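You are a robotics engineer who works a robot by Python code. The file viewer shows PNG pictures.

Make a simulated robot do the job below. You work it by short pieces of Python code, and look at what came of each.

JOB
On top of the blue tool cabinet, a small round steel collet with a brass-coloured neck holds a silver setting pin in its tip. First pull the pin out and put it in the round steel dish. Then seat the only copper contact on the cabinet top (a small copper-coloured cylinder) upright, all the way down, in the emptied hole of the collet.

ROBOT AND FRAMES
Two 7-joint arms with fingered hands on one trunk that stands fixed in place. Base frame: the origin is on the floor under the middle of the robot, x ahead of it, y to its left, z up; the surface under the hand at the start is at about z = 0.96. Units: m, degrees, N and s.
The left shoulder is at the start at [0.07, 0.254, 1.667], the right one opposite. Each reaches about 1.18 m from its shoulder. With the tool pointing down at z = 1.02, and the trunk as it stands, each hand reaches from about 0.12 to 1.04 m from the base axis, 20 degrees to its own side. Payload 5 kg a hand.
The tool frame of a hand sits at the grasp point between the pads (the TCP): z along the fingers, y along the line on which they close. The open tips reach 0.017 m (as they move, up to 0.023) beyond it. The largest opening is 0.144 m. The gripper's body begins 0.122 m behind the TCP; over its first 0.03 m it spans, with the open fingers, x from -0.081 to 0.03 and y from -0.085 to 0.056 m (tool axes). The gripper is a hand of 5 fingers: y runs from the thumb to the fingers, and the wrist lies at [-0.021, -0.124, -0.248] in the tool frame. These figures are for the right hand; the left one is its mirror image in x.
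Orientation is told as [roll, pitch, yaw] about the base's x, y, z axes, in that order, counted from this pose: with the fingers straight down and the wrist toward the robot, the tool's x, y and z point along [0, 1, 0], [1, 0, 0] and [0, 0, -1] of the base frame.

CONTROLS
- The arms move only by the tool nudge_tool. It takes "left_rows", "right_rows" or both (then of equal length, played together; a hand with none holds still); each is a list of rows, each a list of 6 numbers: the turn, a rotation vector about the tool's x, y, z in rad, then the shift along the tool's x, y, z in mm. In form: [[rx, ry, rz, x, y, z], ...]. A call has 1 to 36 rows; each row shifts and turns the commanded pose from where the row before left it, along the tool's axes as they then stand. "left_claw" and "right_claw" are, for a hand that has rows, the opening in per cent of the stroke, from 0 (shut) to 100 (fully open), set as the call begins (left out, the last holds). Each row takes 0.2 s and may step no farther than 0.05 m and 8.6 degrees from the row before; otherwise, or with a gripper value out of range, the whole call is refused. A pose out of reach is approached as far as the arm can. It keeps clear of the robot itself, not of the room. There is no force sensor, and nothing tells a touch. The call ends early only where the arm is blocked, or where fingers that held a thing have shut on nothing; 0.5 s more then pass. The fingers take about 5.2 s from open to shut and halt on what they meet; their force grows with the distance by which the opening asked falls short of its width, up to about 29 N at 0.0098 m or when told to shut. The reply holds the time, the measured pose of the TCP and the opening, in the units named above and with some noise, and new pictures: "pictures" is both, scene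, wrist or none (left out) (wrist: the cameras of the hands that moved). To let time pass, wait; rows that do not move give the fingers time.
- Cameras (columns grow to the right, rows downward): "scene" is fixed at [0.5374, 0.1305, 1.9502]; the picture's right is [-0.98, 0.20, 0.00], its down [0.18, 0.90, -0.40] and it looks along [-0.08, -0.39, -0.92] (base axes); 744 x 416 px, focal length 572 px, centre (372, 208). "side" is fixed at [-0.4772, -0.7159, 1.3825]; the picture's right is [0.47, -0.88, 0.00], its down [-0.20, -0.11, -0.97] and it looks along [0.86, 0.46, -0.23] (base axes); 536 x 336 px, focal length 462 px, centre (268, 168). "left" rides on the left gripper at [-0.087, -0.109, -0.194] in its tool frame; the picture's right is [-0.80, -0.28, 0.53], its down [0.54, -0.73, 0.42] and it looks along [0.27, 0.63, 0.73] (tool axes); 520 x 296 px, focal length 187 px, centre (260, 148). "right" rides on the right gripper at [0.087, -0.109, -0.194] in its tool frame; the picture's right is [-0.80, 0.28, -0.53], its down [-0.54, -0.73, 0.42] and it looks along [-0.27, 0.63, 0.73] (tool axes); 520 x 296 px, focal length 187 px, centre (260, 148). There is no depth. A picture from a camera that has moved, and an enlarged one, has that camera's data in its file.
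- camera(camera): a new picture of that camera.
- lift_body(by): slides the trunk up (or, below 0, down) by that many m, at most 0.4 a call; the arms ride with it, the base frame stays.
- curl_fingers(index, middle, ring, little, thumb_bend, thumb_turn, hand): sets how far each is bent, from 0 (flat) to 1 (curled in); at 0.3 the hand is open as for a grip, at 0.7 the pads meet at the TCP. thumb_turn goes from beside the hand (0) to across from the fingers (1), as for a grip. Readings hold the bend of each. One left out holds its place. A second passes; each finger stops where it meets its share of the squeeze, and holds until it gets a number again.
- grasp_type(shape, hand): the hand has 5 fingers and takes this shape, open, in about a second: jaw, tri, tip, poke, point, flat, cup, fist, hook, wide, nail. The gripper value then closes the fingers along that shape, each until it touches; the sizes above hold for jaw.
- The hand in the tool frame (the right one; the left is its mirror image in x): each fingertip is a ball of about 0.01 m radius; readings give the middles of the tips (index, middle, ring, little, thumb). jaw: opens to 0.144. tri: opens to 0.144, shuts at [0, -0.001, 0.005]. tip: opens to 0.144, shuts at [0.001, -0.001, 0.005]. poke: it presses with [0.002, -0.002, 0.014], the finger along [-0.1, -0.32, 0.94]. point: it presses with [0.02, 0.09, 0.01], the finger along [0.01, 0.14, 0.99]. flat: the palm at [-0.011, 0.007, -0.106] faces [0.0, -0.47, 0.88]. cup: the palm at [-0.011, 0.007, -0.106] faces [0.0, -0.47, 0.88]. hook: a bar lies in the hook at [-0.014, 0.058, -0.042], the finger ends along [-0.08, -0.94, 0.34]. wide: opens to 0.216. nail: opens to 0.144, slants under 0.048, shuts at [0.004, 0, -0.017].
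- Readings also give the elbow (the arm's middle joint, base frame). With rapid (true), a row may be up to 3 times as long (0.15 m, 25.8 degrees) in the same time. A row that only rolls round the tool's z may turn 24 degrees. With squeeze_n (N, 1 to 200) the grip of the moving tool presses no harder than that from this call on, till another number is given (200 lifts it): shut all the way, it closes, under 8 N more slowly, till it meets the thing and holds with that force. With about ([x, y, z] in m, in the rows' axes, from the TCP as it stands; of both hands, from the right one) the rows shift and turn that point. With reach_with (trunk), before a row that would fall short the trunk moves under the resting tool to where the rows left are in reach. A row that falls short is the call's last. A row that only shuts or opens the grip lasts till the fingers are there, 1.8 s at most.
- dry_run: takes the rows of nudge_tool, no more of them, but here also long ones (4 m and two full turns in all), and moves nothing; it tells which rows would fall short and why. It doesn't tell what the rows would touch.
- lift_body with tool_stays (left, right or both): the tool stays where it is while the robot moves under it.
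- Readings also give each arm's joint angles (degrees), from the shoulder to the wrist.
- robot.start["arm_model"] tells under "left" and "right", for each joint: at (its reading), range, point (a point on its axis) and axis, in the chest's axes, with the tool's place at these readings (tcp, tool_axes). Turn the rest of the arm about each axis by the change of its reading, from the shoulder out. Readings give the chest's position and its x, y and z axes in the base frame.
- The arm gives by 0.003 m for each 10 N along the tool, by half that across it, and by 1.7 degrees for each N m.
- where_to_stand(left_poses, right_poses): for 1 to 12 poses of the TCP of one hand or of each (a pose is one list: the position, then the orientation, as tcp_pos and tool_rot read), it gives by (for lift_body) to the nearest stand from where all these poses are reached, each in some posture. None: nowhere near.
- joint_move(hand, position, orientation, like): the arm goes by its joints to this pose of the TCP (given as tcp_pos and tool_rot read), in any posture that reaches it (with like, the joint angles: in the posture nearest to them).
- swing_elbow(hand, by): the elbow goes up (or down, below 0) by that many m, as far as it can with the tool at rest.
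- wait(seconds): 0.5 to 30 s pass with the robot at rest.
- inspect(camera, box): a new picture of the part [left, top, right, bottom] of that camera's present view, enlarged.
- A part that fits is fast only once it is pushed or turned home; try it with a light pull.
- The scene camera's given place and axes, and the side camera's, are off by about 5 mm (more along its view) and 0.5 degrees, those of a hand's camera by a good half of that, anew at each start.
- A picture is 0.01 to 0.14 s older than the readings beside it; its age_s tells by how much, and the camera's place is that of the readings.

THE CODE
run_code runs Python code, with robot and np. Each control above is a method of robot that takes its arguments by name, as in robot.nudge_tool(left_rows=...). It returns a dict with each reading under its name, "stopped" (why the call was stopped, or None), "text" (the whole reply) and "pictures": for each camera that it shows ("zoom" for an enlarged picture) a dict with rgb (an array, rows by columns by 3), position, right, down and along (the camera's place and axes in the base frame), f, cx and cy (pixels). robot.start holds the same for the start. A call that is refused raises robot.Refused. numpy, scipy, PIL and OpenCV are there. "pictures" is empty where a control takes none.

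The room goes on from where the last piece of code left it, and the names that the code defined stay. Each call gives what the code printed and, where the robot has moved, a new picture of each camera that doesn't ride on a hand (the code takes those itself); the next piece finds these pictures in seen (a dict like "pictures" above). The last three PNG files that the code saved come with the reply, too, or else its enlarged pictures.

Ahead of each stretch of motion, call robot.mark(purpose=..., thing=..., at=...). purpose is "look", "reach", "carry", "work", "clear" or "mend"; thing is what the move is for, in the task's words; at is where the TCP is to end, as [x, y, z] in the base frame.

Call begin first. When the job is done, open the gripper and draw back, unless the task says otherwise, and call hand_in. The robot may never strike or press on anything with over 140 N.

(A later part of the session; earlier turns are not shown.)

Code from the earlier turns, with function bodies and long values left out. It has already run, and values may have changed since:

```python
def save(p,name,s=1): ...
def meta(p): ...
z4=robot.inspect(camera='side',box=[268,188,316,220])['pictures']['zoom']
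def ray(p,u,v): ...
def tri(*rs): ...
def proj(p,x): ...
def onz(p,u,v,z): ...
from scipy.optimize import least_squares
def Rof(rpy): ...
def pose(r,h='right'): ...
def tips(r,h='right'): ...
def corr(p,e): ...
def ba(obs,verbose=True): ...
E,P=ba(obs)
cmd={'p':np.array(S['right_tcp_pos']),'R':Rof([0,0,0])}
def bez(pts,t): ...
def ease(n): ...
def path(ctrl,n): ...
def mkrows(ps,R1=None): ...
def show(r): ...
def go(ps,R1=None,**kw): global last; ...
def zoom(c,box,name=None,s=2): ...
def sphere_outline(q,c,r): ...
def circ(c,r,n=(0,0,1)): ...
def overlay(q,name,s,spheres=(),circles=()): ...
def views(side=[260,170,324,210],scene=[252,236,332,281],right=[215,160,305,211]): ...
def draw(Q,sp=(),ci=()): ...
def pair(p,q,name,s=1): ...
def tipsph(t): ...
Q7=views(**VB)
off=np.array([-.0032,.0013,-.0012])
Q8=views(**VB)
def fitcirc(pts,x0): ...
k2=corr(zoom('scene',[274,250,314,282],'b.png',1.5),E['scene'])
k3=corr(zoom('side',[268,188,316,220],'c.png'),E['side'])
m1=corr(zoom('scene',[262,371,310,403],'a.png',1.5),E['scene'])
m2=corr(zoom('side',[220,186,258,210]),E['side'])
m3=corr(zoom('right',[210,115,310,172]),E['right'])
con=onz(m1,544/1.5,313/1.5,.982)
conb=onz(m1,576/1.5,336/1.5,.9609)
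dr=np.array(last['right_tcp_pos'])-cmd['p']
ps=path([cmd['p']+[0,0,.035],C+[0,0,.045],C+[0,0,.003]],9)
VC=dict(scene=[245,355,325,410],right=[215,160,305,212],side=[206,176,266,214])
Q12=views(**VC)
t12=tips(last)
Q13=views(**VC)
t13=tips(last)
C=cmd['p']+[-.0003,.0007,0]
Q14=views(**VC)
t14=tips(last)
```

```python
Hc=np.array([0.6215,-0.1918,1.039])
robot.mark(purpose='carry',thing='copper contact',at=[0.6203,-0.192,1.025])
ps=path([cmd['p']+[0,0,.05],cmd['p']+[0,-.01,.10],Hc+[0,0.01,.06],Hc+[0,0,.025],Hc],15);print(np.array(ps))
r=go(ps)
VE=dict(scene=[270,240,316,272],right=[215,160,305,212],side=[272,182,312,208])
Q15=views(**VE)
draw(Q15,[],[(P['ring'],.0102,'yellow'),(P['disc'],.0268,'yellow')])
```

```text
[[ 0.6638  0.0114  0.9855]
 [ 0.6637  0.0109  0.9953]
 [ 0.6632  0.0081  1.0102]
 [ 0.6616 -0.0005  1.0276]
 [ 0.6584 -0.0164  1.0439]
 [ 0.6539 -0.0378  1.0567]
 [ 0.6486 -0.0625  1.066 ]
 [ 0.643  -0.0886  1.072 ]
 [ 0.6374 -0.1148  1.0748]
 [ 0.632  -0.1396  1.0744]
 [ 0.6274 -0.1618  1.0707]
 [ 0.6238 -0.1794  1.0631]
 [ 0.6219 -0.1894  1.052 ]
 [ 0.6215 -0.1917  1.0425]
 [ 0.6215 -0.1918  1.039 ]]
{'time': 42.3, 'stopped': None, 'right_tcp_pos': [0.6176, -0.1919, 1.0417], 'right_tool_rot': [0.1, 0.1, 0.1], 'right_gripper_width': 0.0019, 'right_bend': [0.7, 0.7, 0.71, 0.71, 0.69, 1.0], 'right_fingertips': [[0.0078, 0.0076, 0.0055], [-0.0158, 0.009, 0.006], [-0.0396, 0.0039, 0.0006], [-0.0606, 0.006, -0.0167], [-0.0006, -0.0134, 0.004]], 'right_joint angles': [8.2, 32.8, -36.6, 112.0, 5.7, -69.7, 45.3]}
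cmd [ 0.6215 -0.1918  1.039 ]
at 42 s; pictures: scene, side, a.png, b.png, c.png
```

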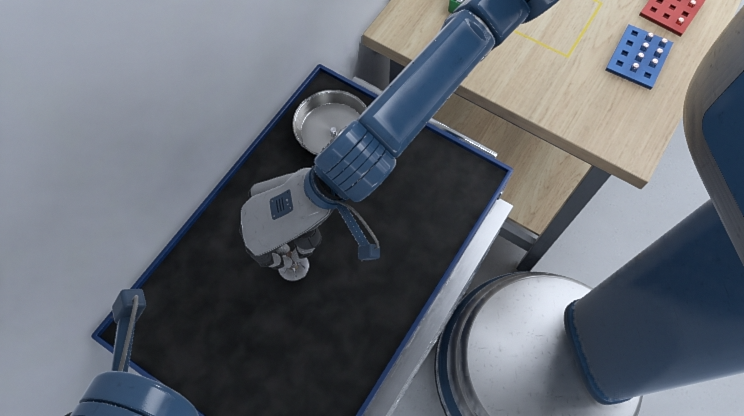

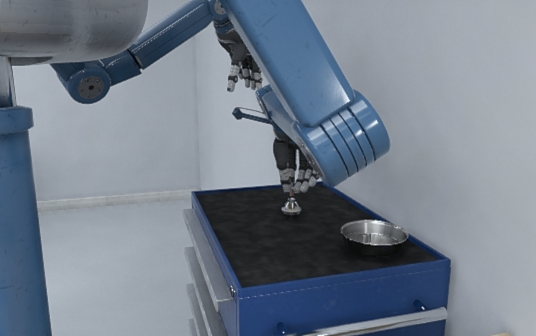

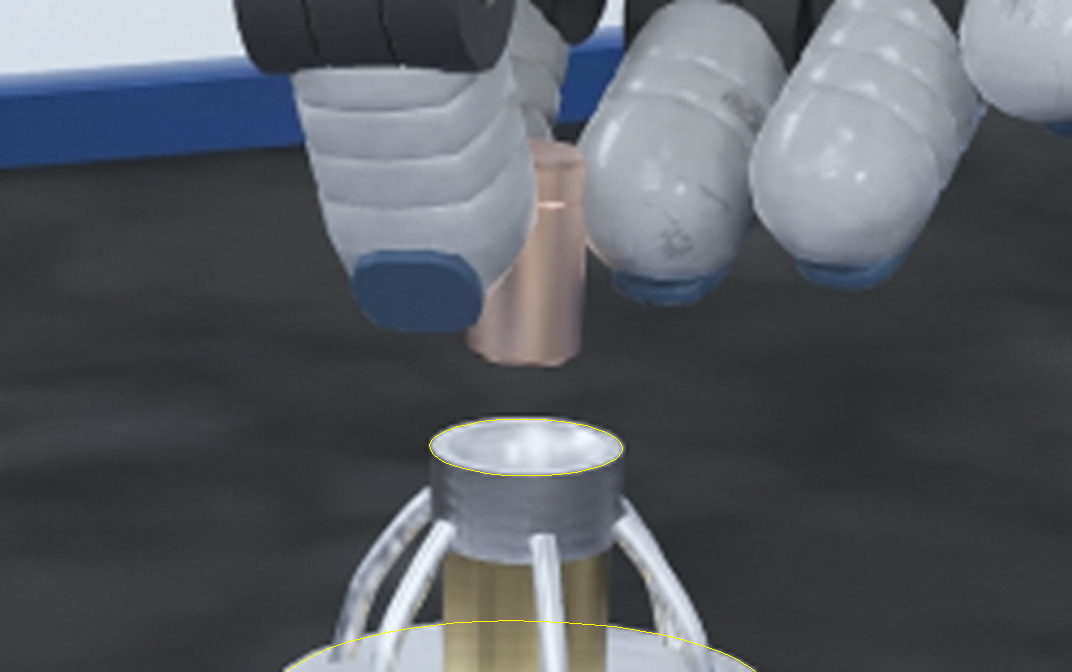

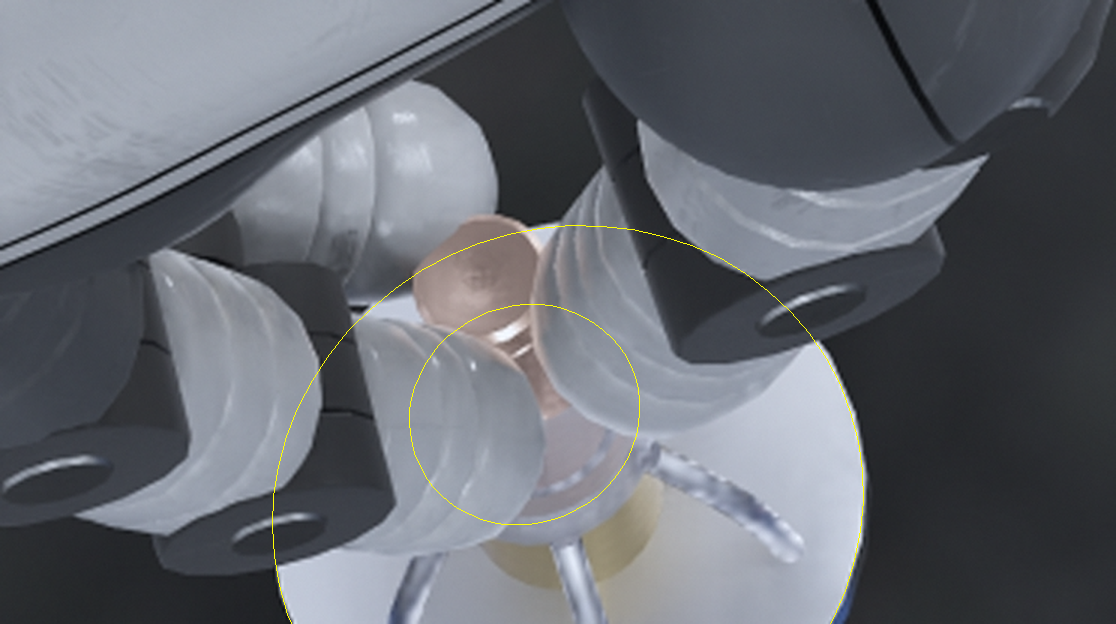

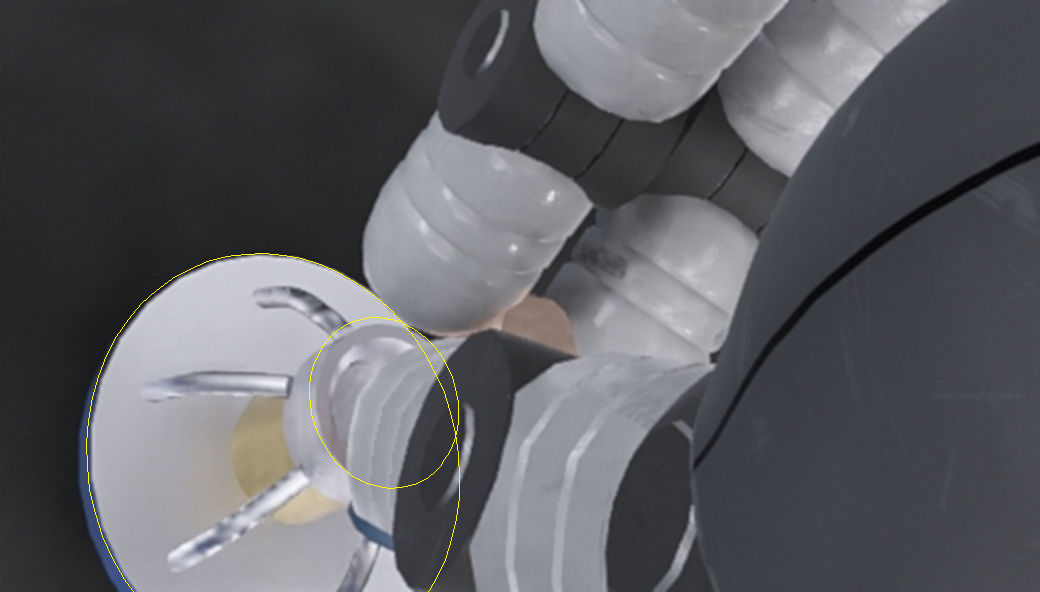

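```python
sd,sc=Q15[0],Q15[1]
hole,e=tri(ray(k2,509/1.5,213/1.5),ray(k3,529.5/2,236/2));print('hole',hole,e)
top,e=tri(ray(sc,481/1.5,278/1.5),ray(sd,532/2,156/2));print('top',top,e)
def dist_to_circle(q,c,n,uv):
    pts=np.array([proj(q,x) for x in circ(c,.006,n)]);cc=proj(q,c)
    ang=np.arctan2(*(pts-cc).T[::-1]);rad=np.linalg.norm(pts-cc,axis=1);d=np.array(uv)-cc
    return np.linalg.norm(d)-np.interp(np.arctan2(d[1],d[0]),ang,rad,period=2*np.pi)
def res(b): return np.r_[proj(sd,b)-[524/2,348/2],dist_to_circle(sc,b,top-b,(552/1.5,418/1.5)),(np.linalg.norm(top-b)-.0211)*2e3]
s=least_squares(res,top-[0,0,.021],x_scale=1e-3);bot=s.x;print('bot',bot,s.fun,np.degrees((top-bot)/.021))
n=top-bot
draw(Q15,[],[(hole,.0102,'yellow'),(top,.006,'lime',n),(bot,.006,'lime',n)])
```

```text
hole [ 0.618  -0.1944  1.0069] [np.float64(4.522742493064606e-05), np.float64(4.522742493059673e-05)]
top [ 0.6174 -0.1952  1.0392] [np.float64(0.0003083930503615175), np.float64(0.0003083930503614989)]
bot [ 0.6157 -0.1949  1.0185] [ 0.1014  0.1745 -0.0874 -0.5081] [ 4.4861 -0.8289 56.6922]
at 42 s; pictures: a.png, b.png, c.png
```

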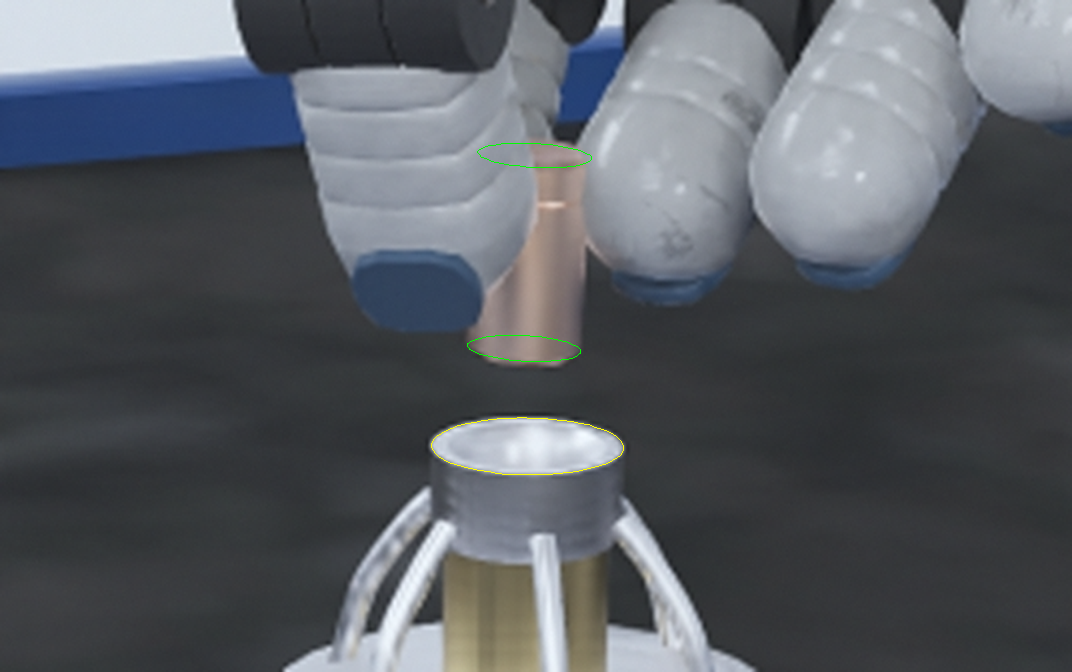

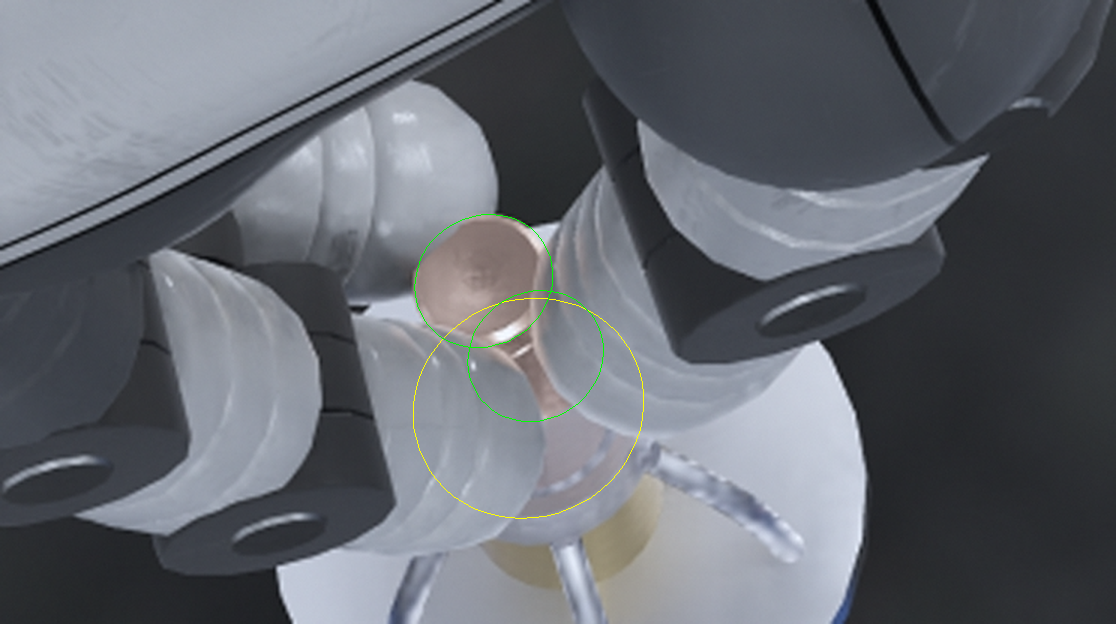

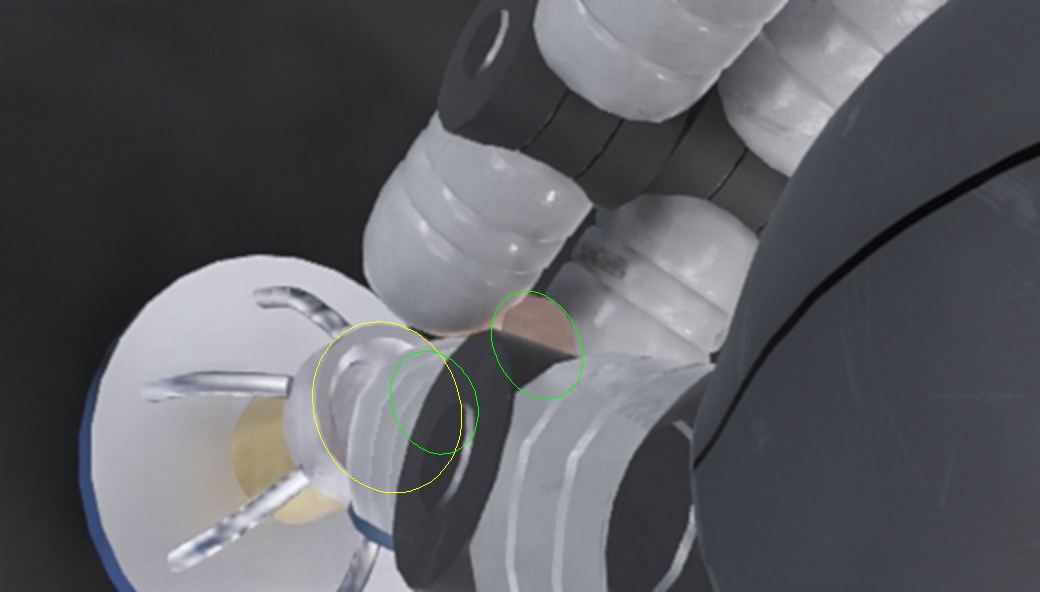

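```python
T=cmd['p']+[.0006,.0008,-.0098]
robot.mark(purpose='carry',thing='copper contact',at=[0.6182,-0.1911,1.0245])
r=go(path([T+[0,0,.004],T],4),R1=Rof([-0.8,-3.2,0]))
Q16=views(**VE)
draw(Q16,[],[(hole,.0102,'yellow'),(hole+[0,0,.0225],.006,'lime'),(hole+[0,0,.0015],.006,'lime')])
```

```text
{'time': 43.5, 'stopped': None, 'right_tcp_pos': [0.6183, -0.1912, 1.0308], 'right_tool_rot': [-0.6, -3.2, 0.1], 'right_gripper_width': 0.001, 'right_bend': [0.7, 0.7, 0.71, 0.71, 0.69, 1.0], 'right_fingertips': [[0.0078, 0.0076, 0.0055], [-0.0148, 0.0084, 0.0068], [-0.0396, 0.0039, 0.0006], [-0.0606, 0.006, -0.0167], [-0.0006, -0.0134, 0.004]], 'right_joint angles': [6.2, 32.5, -36.9, 111.6, 0.7, -66.1, 46.8]}
cmd [ 0.6221 -0.191   1.0292]
at 44 s; pictures: scene, side, a.png, b.png, c.png
```

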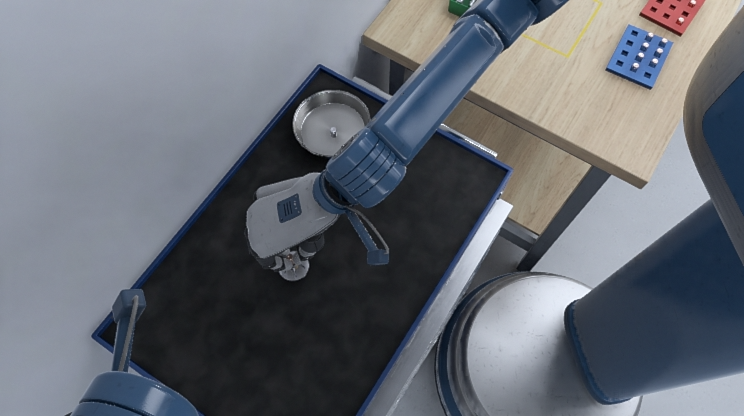

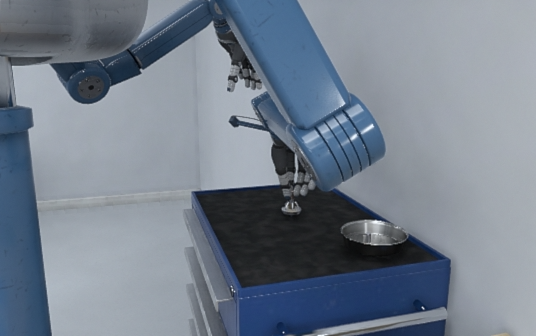

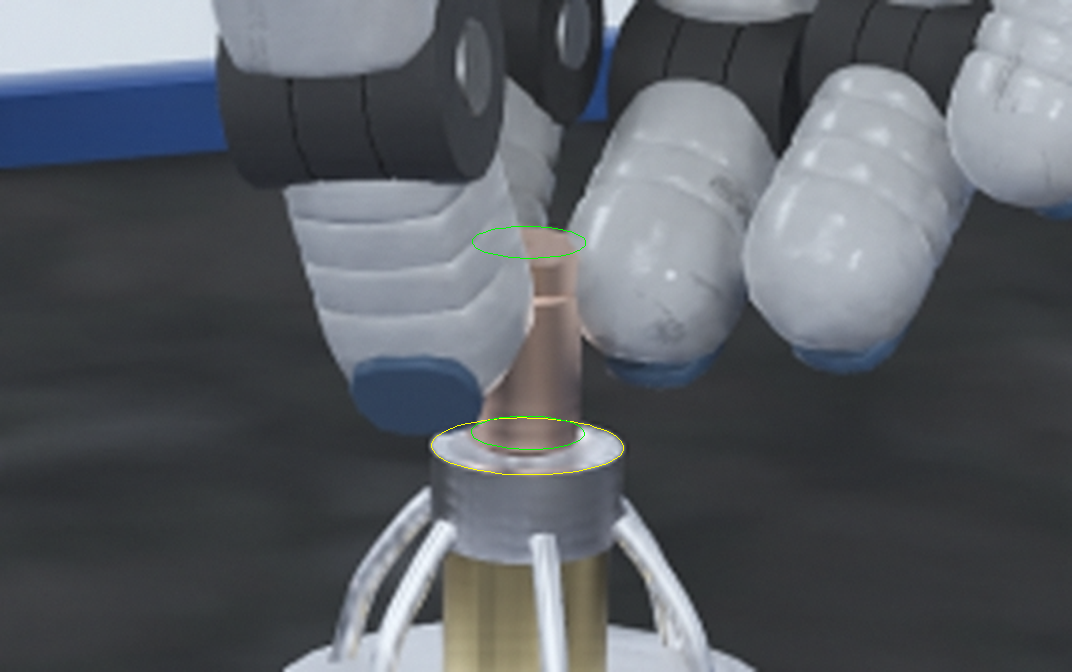

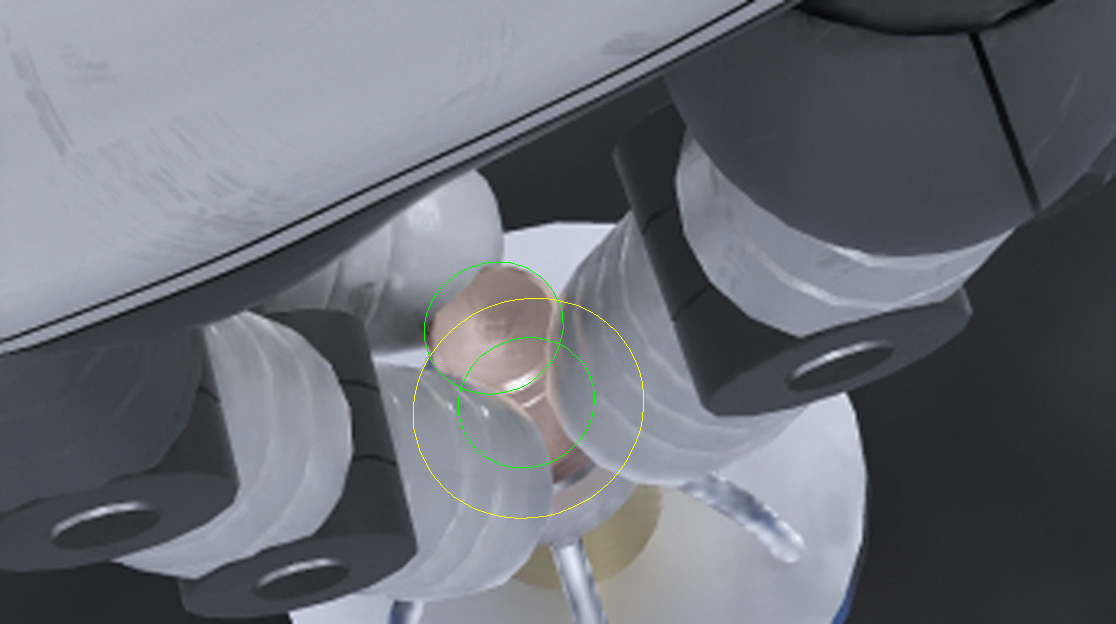

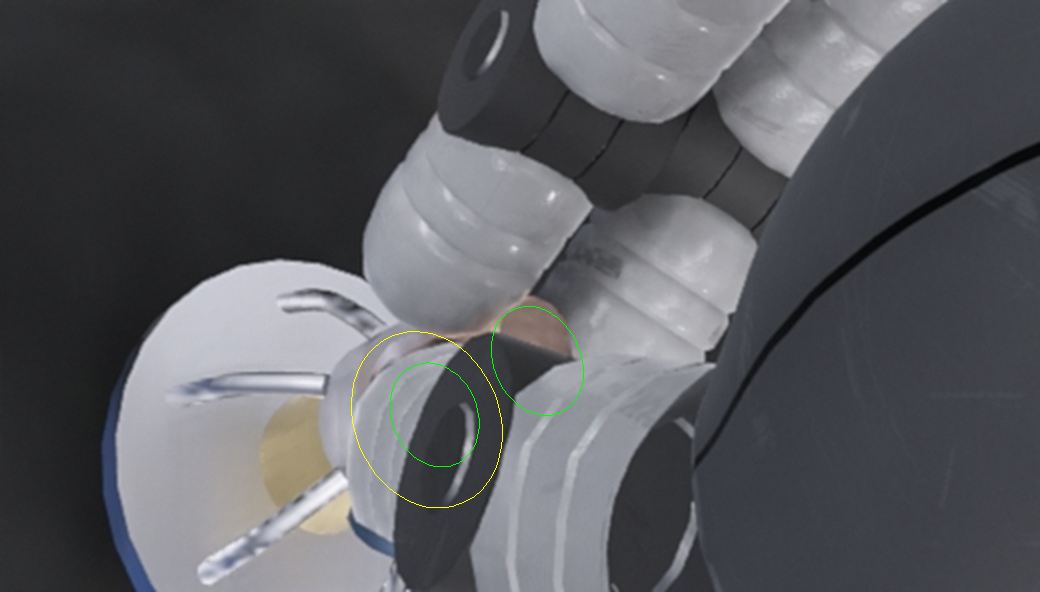

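```python
T=cmd['p']+[.0003,-.0002,-.007]
robot.mark(purpose='work',thing='copper contact',at=[0.6186,-0.1914,1.0238])
r=go(path([T],5))
Q17=views(**VE)
draw(Q17,[],[(hole,.0102,'yellow'),(hole+[0,0,.0146],.006,'lime'),(P['disc'],.0268,'yellow')])
b4=zoom('side',[268,188,316,220]);pair(k3,b4,'c.png',2)
```

```text
{'time': 44.9, 'stopped': None, 'right_tcp_pos': [0.6203, -0.1913, 1.0248], 'right_tool_rot': [-0.6, -3.2, 0.1], 'right_gripper_width': 0.0011, 'right_bend': [0.7, 0.7, 0.71, 0.71, 0.69, 1.0], 'right_fingertips': [[0.0078, 0.0076, 0.0055], [-0.0148, 0.0084, 0.0068], [-0.0396, 0.0039, 0.0006], [-0.0606, 0.006, -0.0167], [0.0001, -0.0143, 0.004]], 'right_joint angles': [6.1, 32.3, -37.0, 110.7, 0.4, -65.3, 46.8]}
cmd [ 0.6224 -0.1912  1.0222]
at 45 s; pictures: scene, side, a.png, b.png, c.png
```

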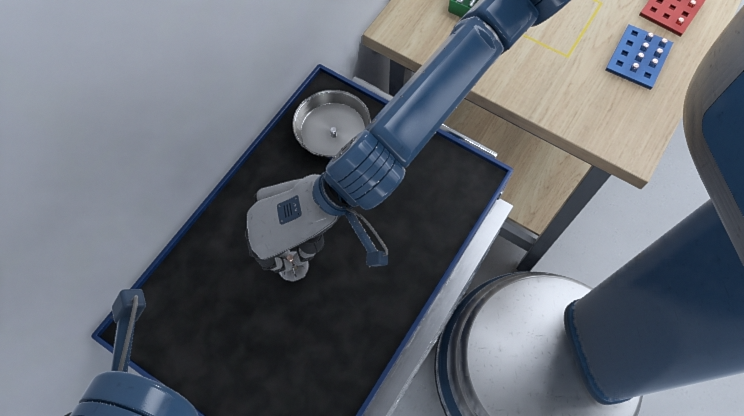

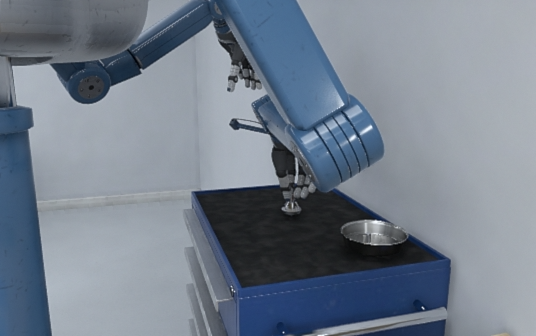

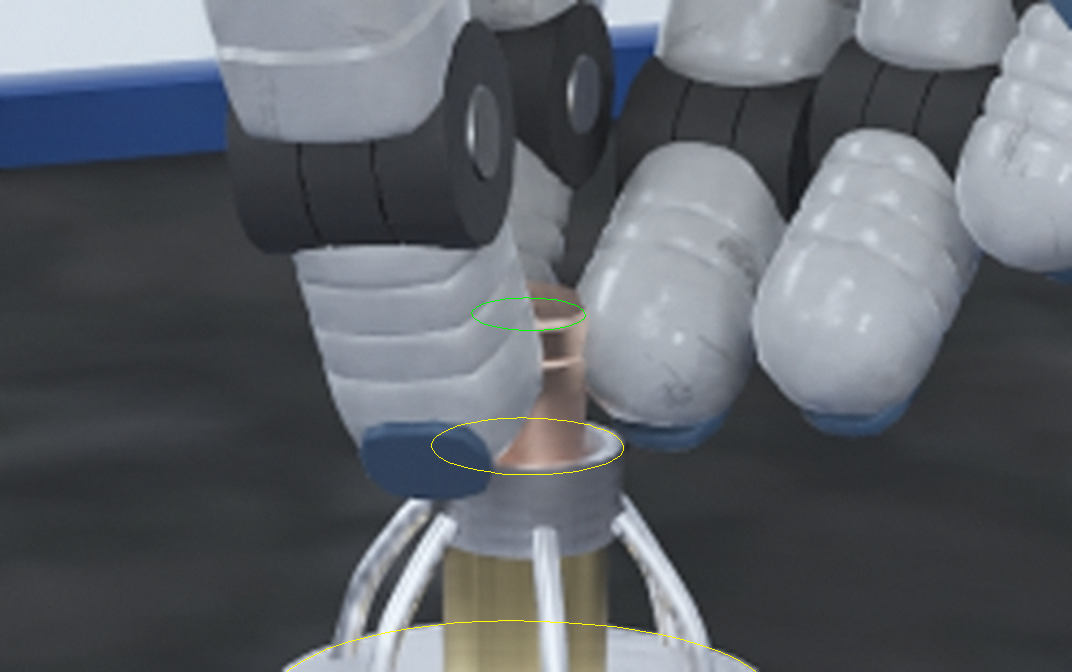

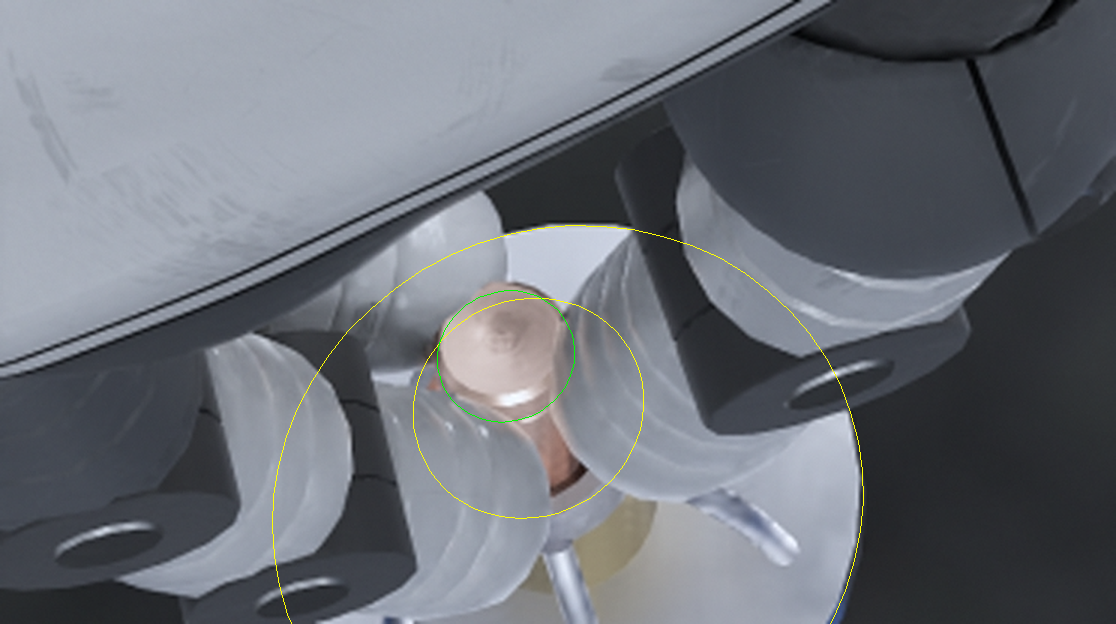

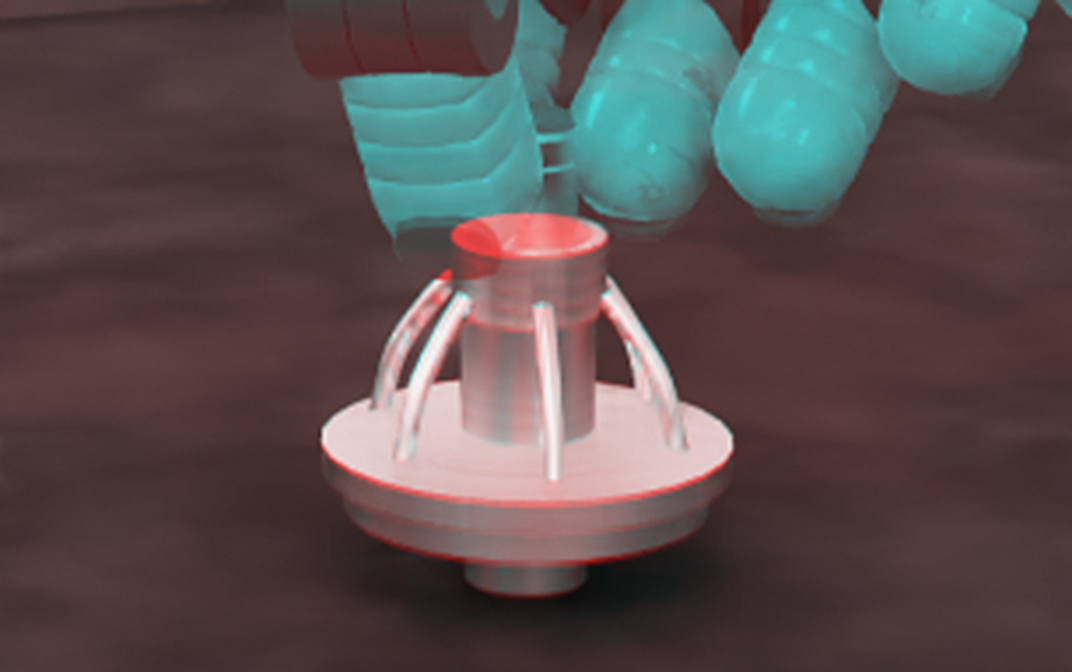

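```python
robot.mark(purpose='clear',thing='copper contact',at=last['right_tcp_pos'])
r=go([cmd['p']],right_claw=24)
Q18=views(**VE)
draw(Q18,[],[(hole,.0102,'yellow'),(hole+[0,0,.0146],.006,'lime'),(P['disc'],.0268,'yellow')])
b4=zoom('side',[268,188,316,220]);pair(z4,b4,'a.png',2)
```

```text
{'time': 46.7, 'stopped': None, 'right_tcp_pos': [0.6204, -0.1911, 1.0251], 'right_tool_rot': [-0.6, -3.2, 0.1], 'right_gripper_width': 0.0342, 'right_bend': [0.6, 0.6, 0.61, 0.61, 0.6, 1.0], 'right_fingertips': [[0.0085, 0.0264, 0.0072], [-0.015, 0.0265, 0.0061], [-0.0391, 0.0273, 0.0003], [-0.06, 0.0298, -0.0181], [-0.0001, -0.0287, 0.0039]], 'right_joint angles': [6.1, 32.3, -37.0, 110.8, 0.4, -65.3, 46.8]}
cmd [ 0.6224 -0.1912  1.0222]
at 47 s; pictures: scene, side, b.png, c.png, a.png
```

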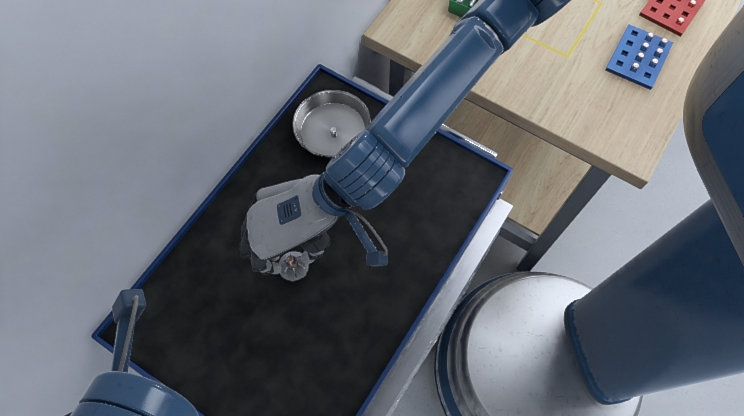

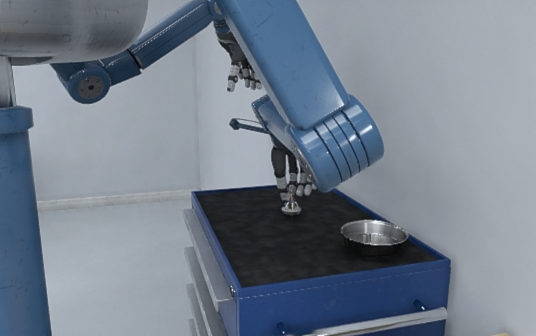

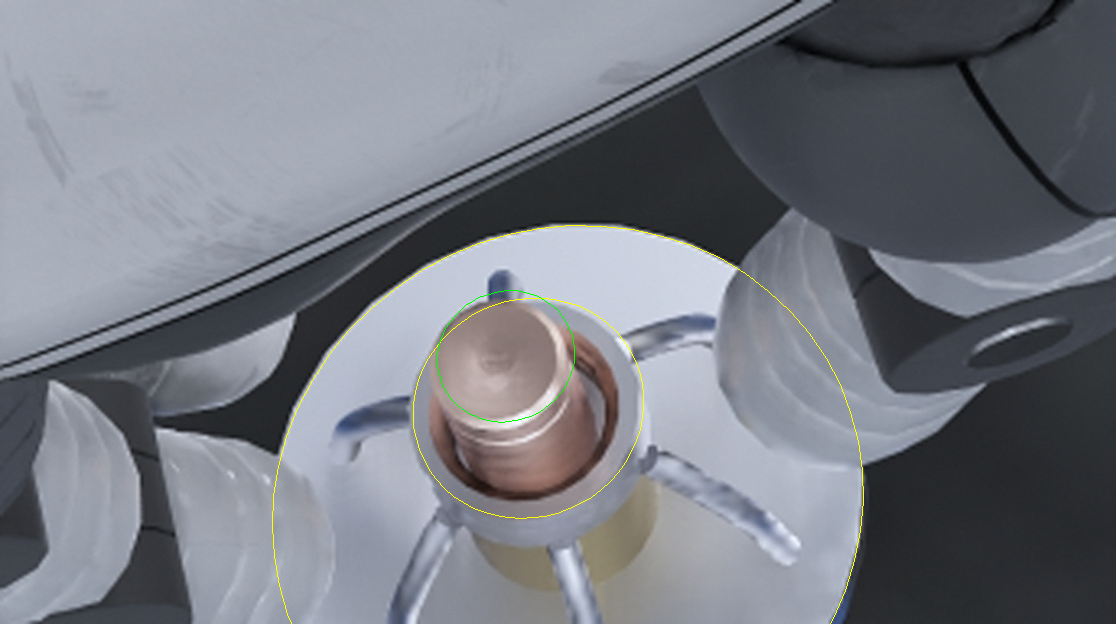

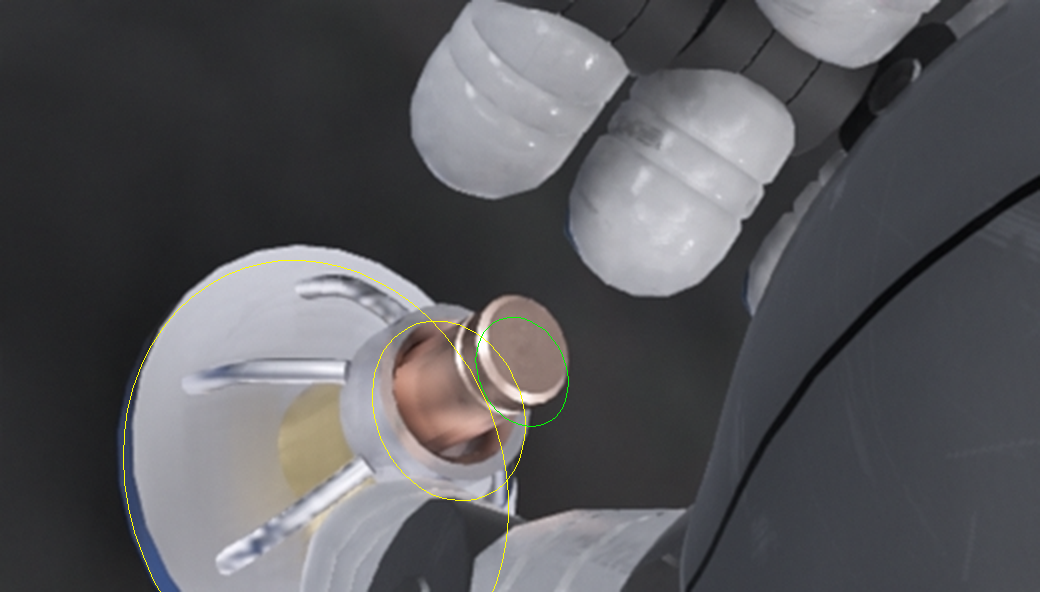

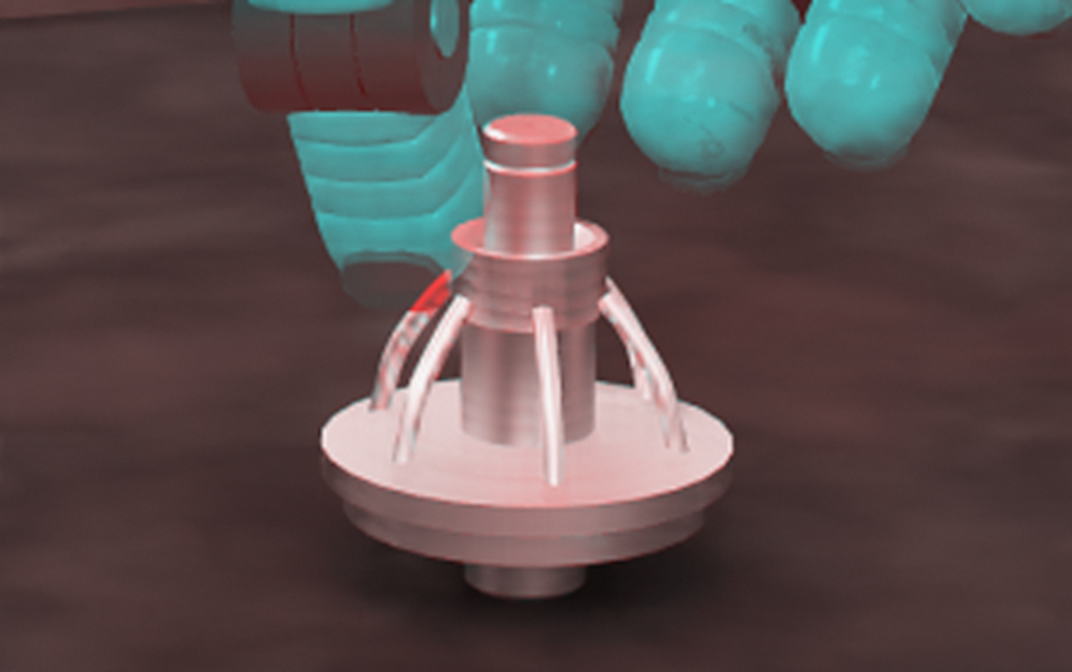

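```python
F=cmd['p']+[-.04,-.04,.16]
robot.mark(purpose='clear',thing='copper contact',at=F.tolist())
r=go(path([cmd['p']+[0,0,.06],cmd['p']+[0,0,.11],F],9),R1=Rof([0,0,0]),right_claw=55)
f1=corr(zoom('scene',[262,241,326,289],'a.png',1.5),E['scene']);f2=corr(zoom('side',[268,188,316,220],'b.png'),E['side'])
f3=zoom('scene',[272,84,392,164],'c.png',1.5)
```

```text
{'time': 49.1, 'stopped': None, 'right_tcp_pos': [0.5795, -0.2319, 1.1827], 'right_tool_rot': [0.2, 0.0, -0.1], 'right_gripper_width': 0.0769, 'right_bend': [0.48, 0.48, 0.48, 0.48, 0.5, 1.0], 'right_fingertips': [[0.0082, 0.0497, 0.0062], [-0.0159, 0.0492, 0.0058], [-0.0386, 0.0496, 0.001], [-0.0602, 0.0528, -0.0172], [0.0002, -0.0506, 0.0028]], 'right_joint angles': [8.4, 40.4, -28.7, 130.2, 15.5, -84.2, 44.7]}
cmd [ 0.5824 -0.2312  1.1822]
at 49 s; pictures: scene, side, a.png, b.png, c.png
```

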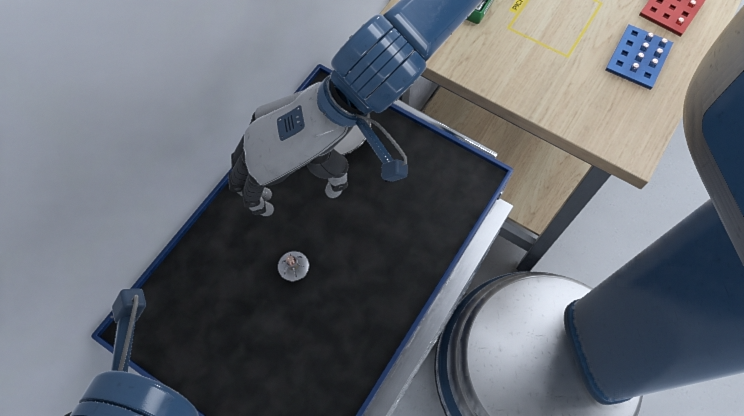

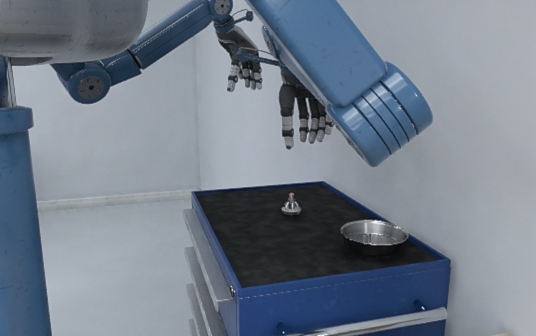

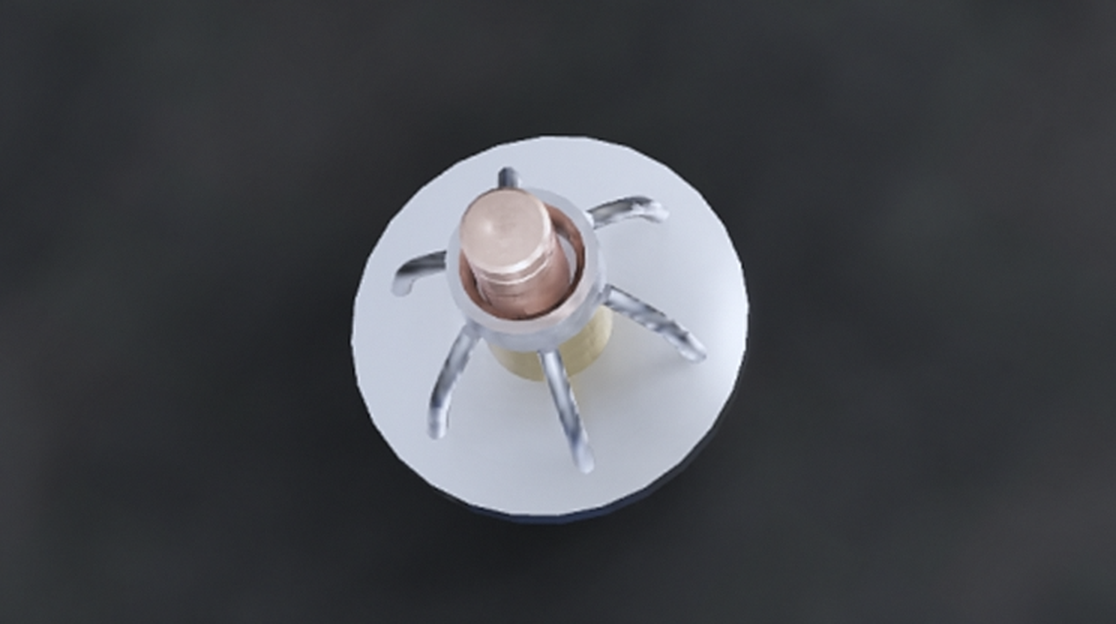

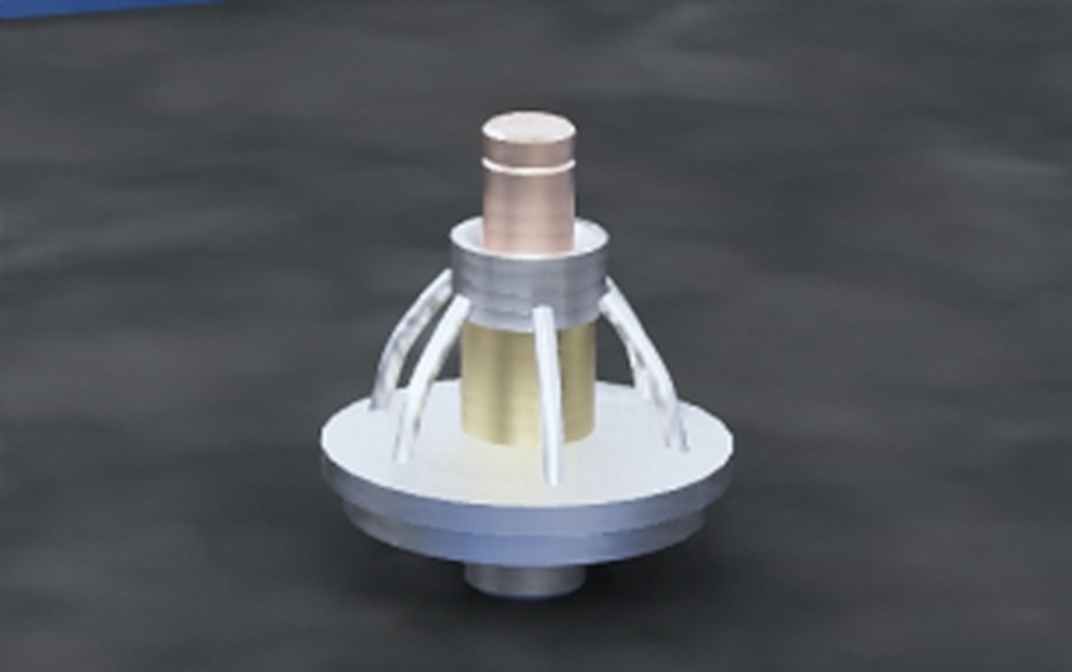

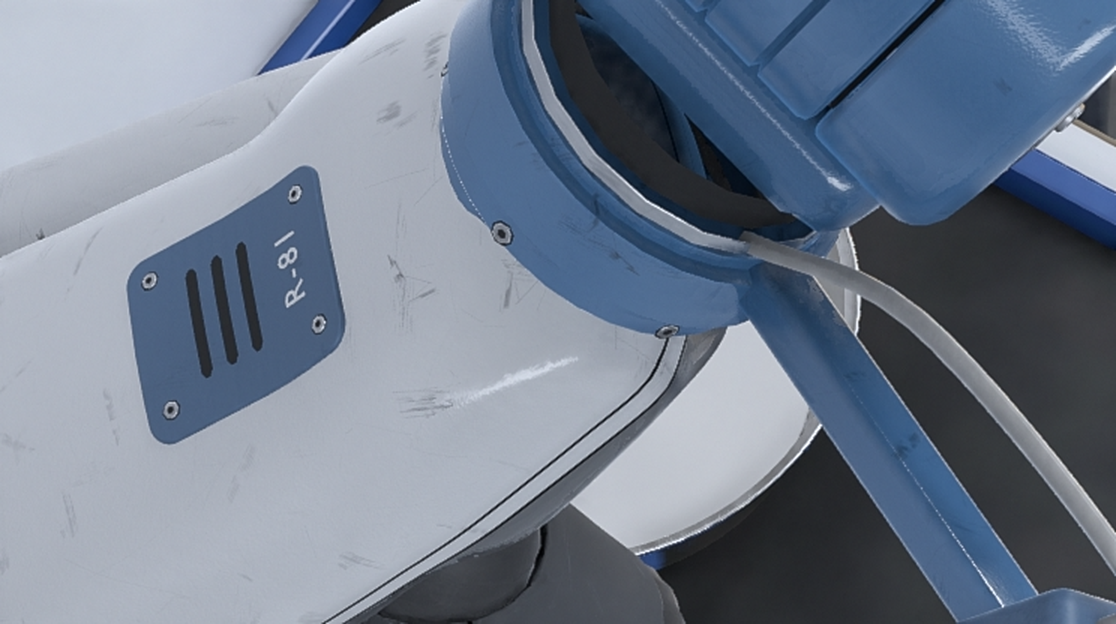

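```python
print('contact top',tri(ray(f1,506/1.5,231/1.5),ray(f2,529/2,127/2))[0],'pin top was',P['pin'],'hole',hole)
zoom('side',[330,205,420,265],'a.png')
```

```text
contact top [ 0.6187 -0.1937  1.0215] pin top was [ 0.6182 -0.1943  1.0215] hole [ 0.618  -0.1944  1.0069]
at 49 s; pictures: a.png
```

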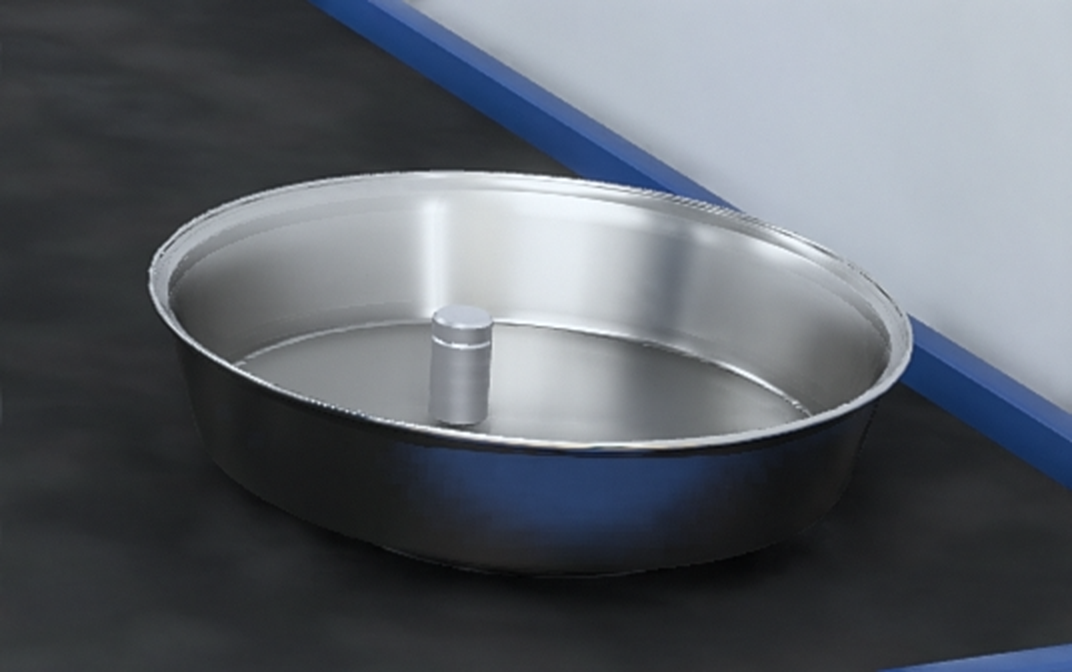

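Request:
hand_in()

```text
Handed in.
```

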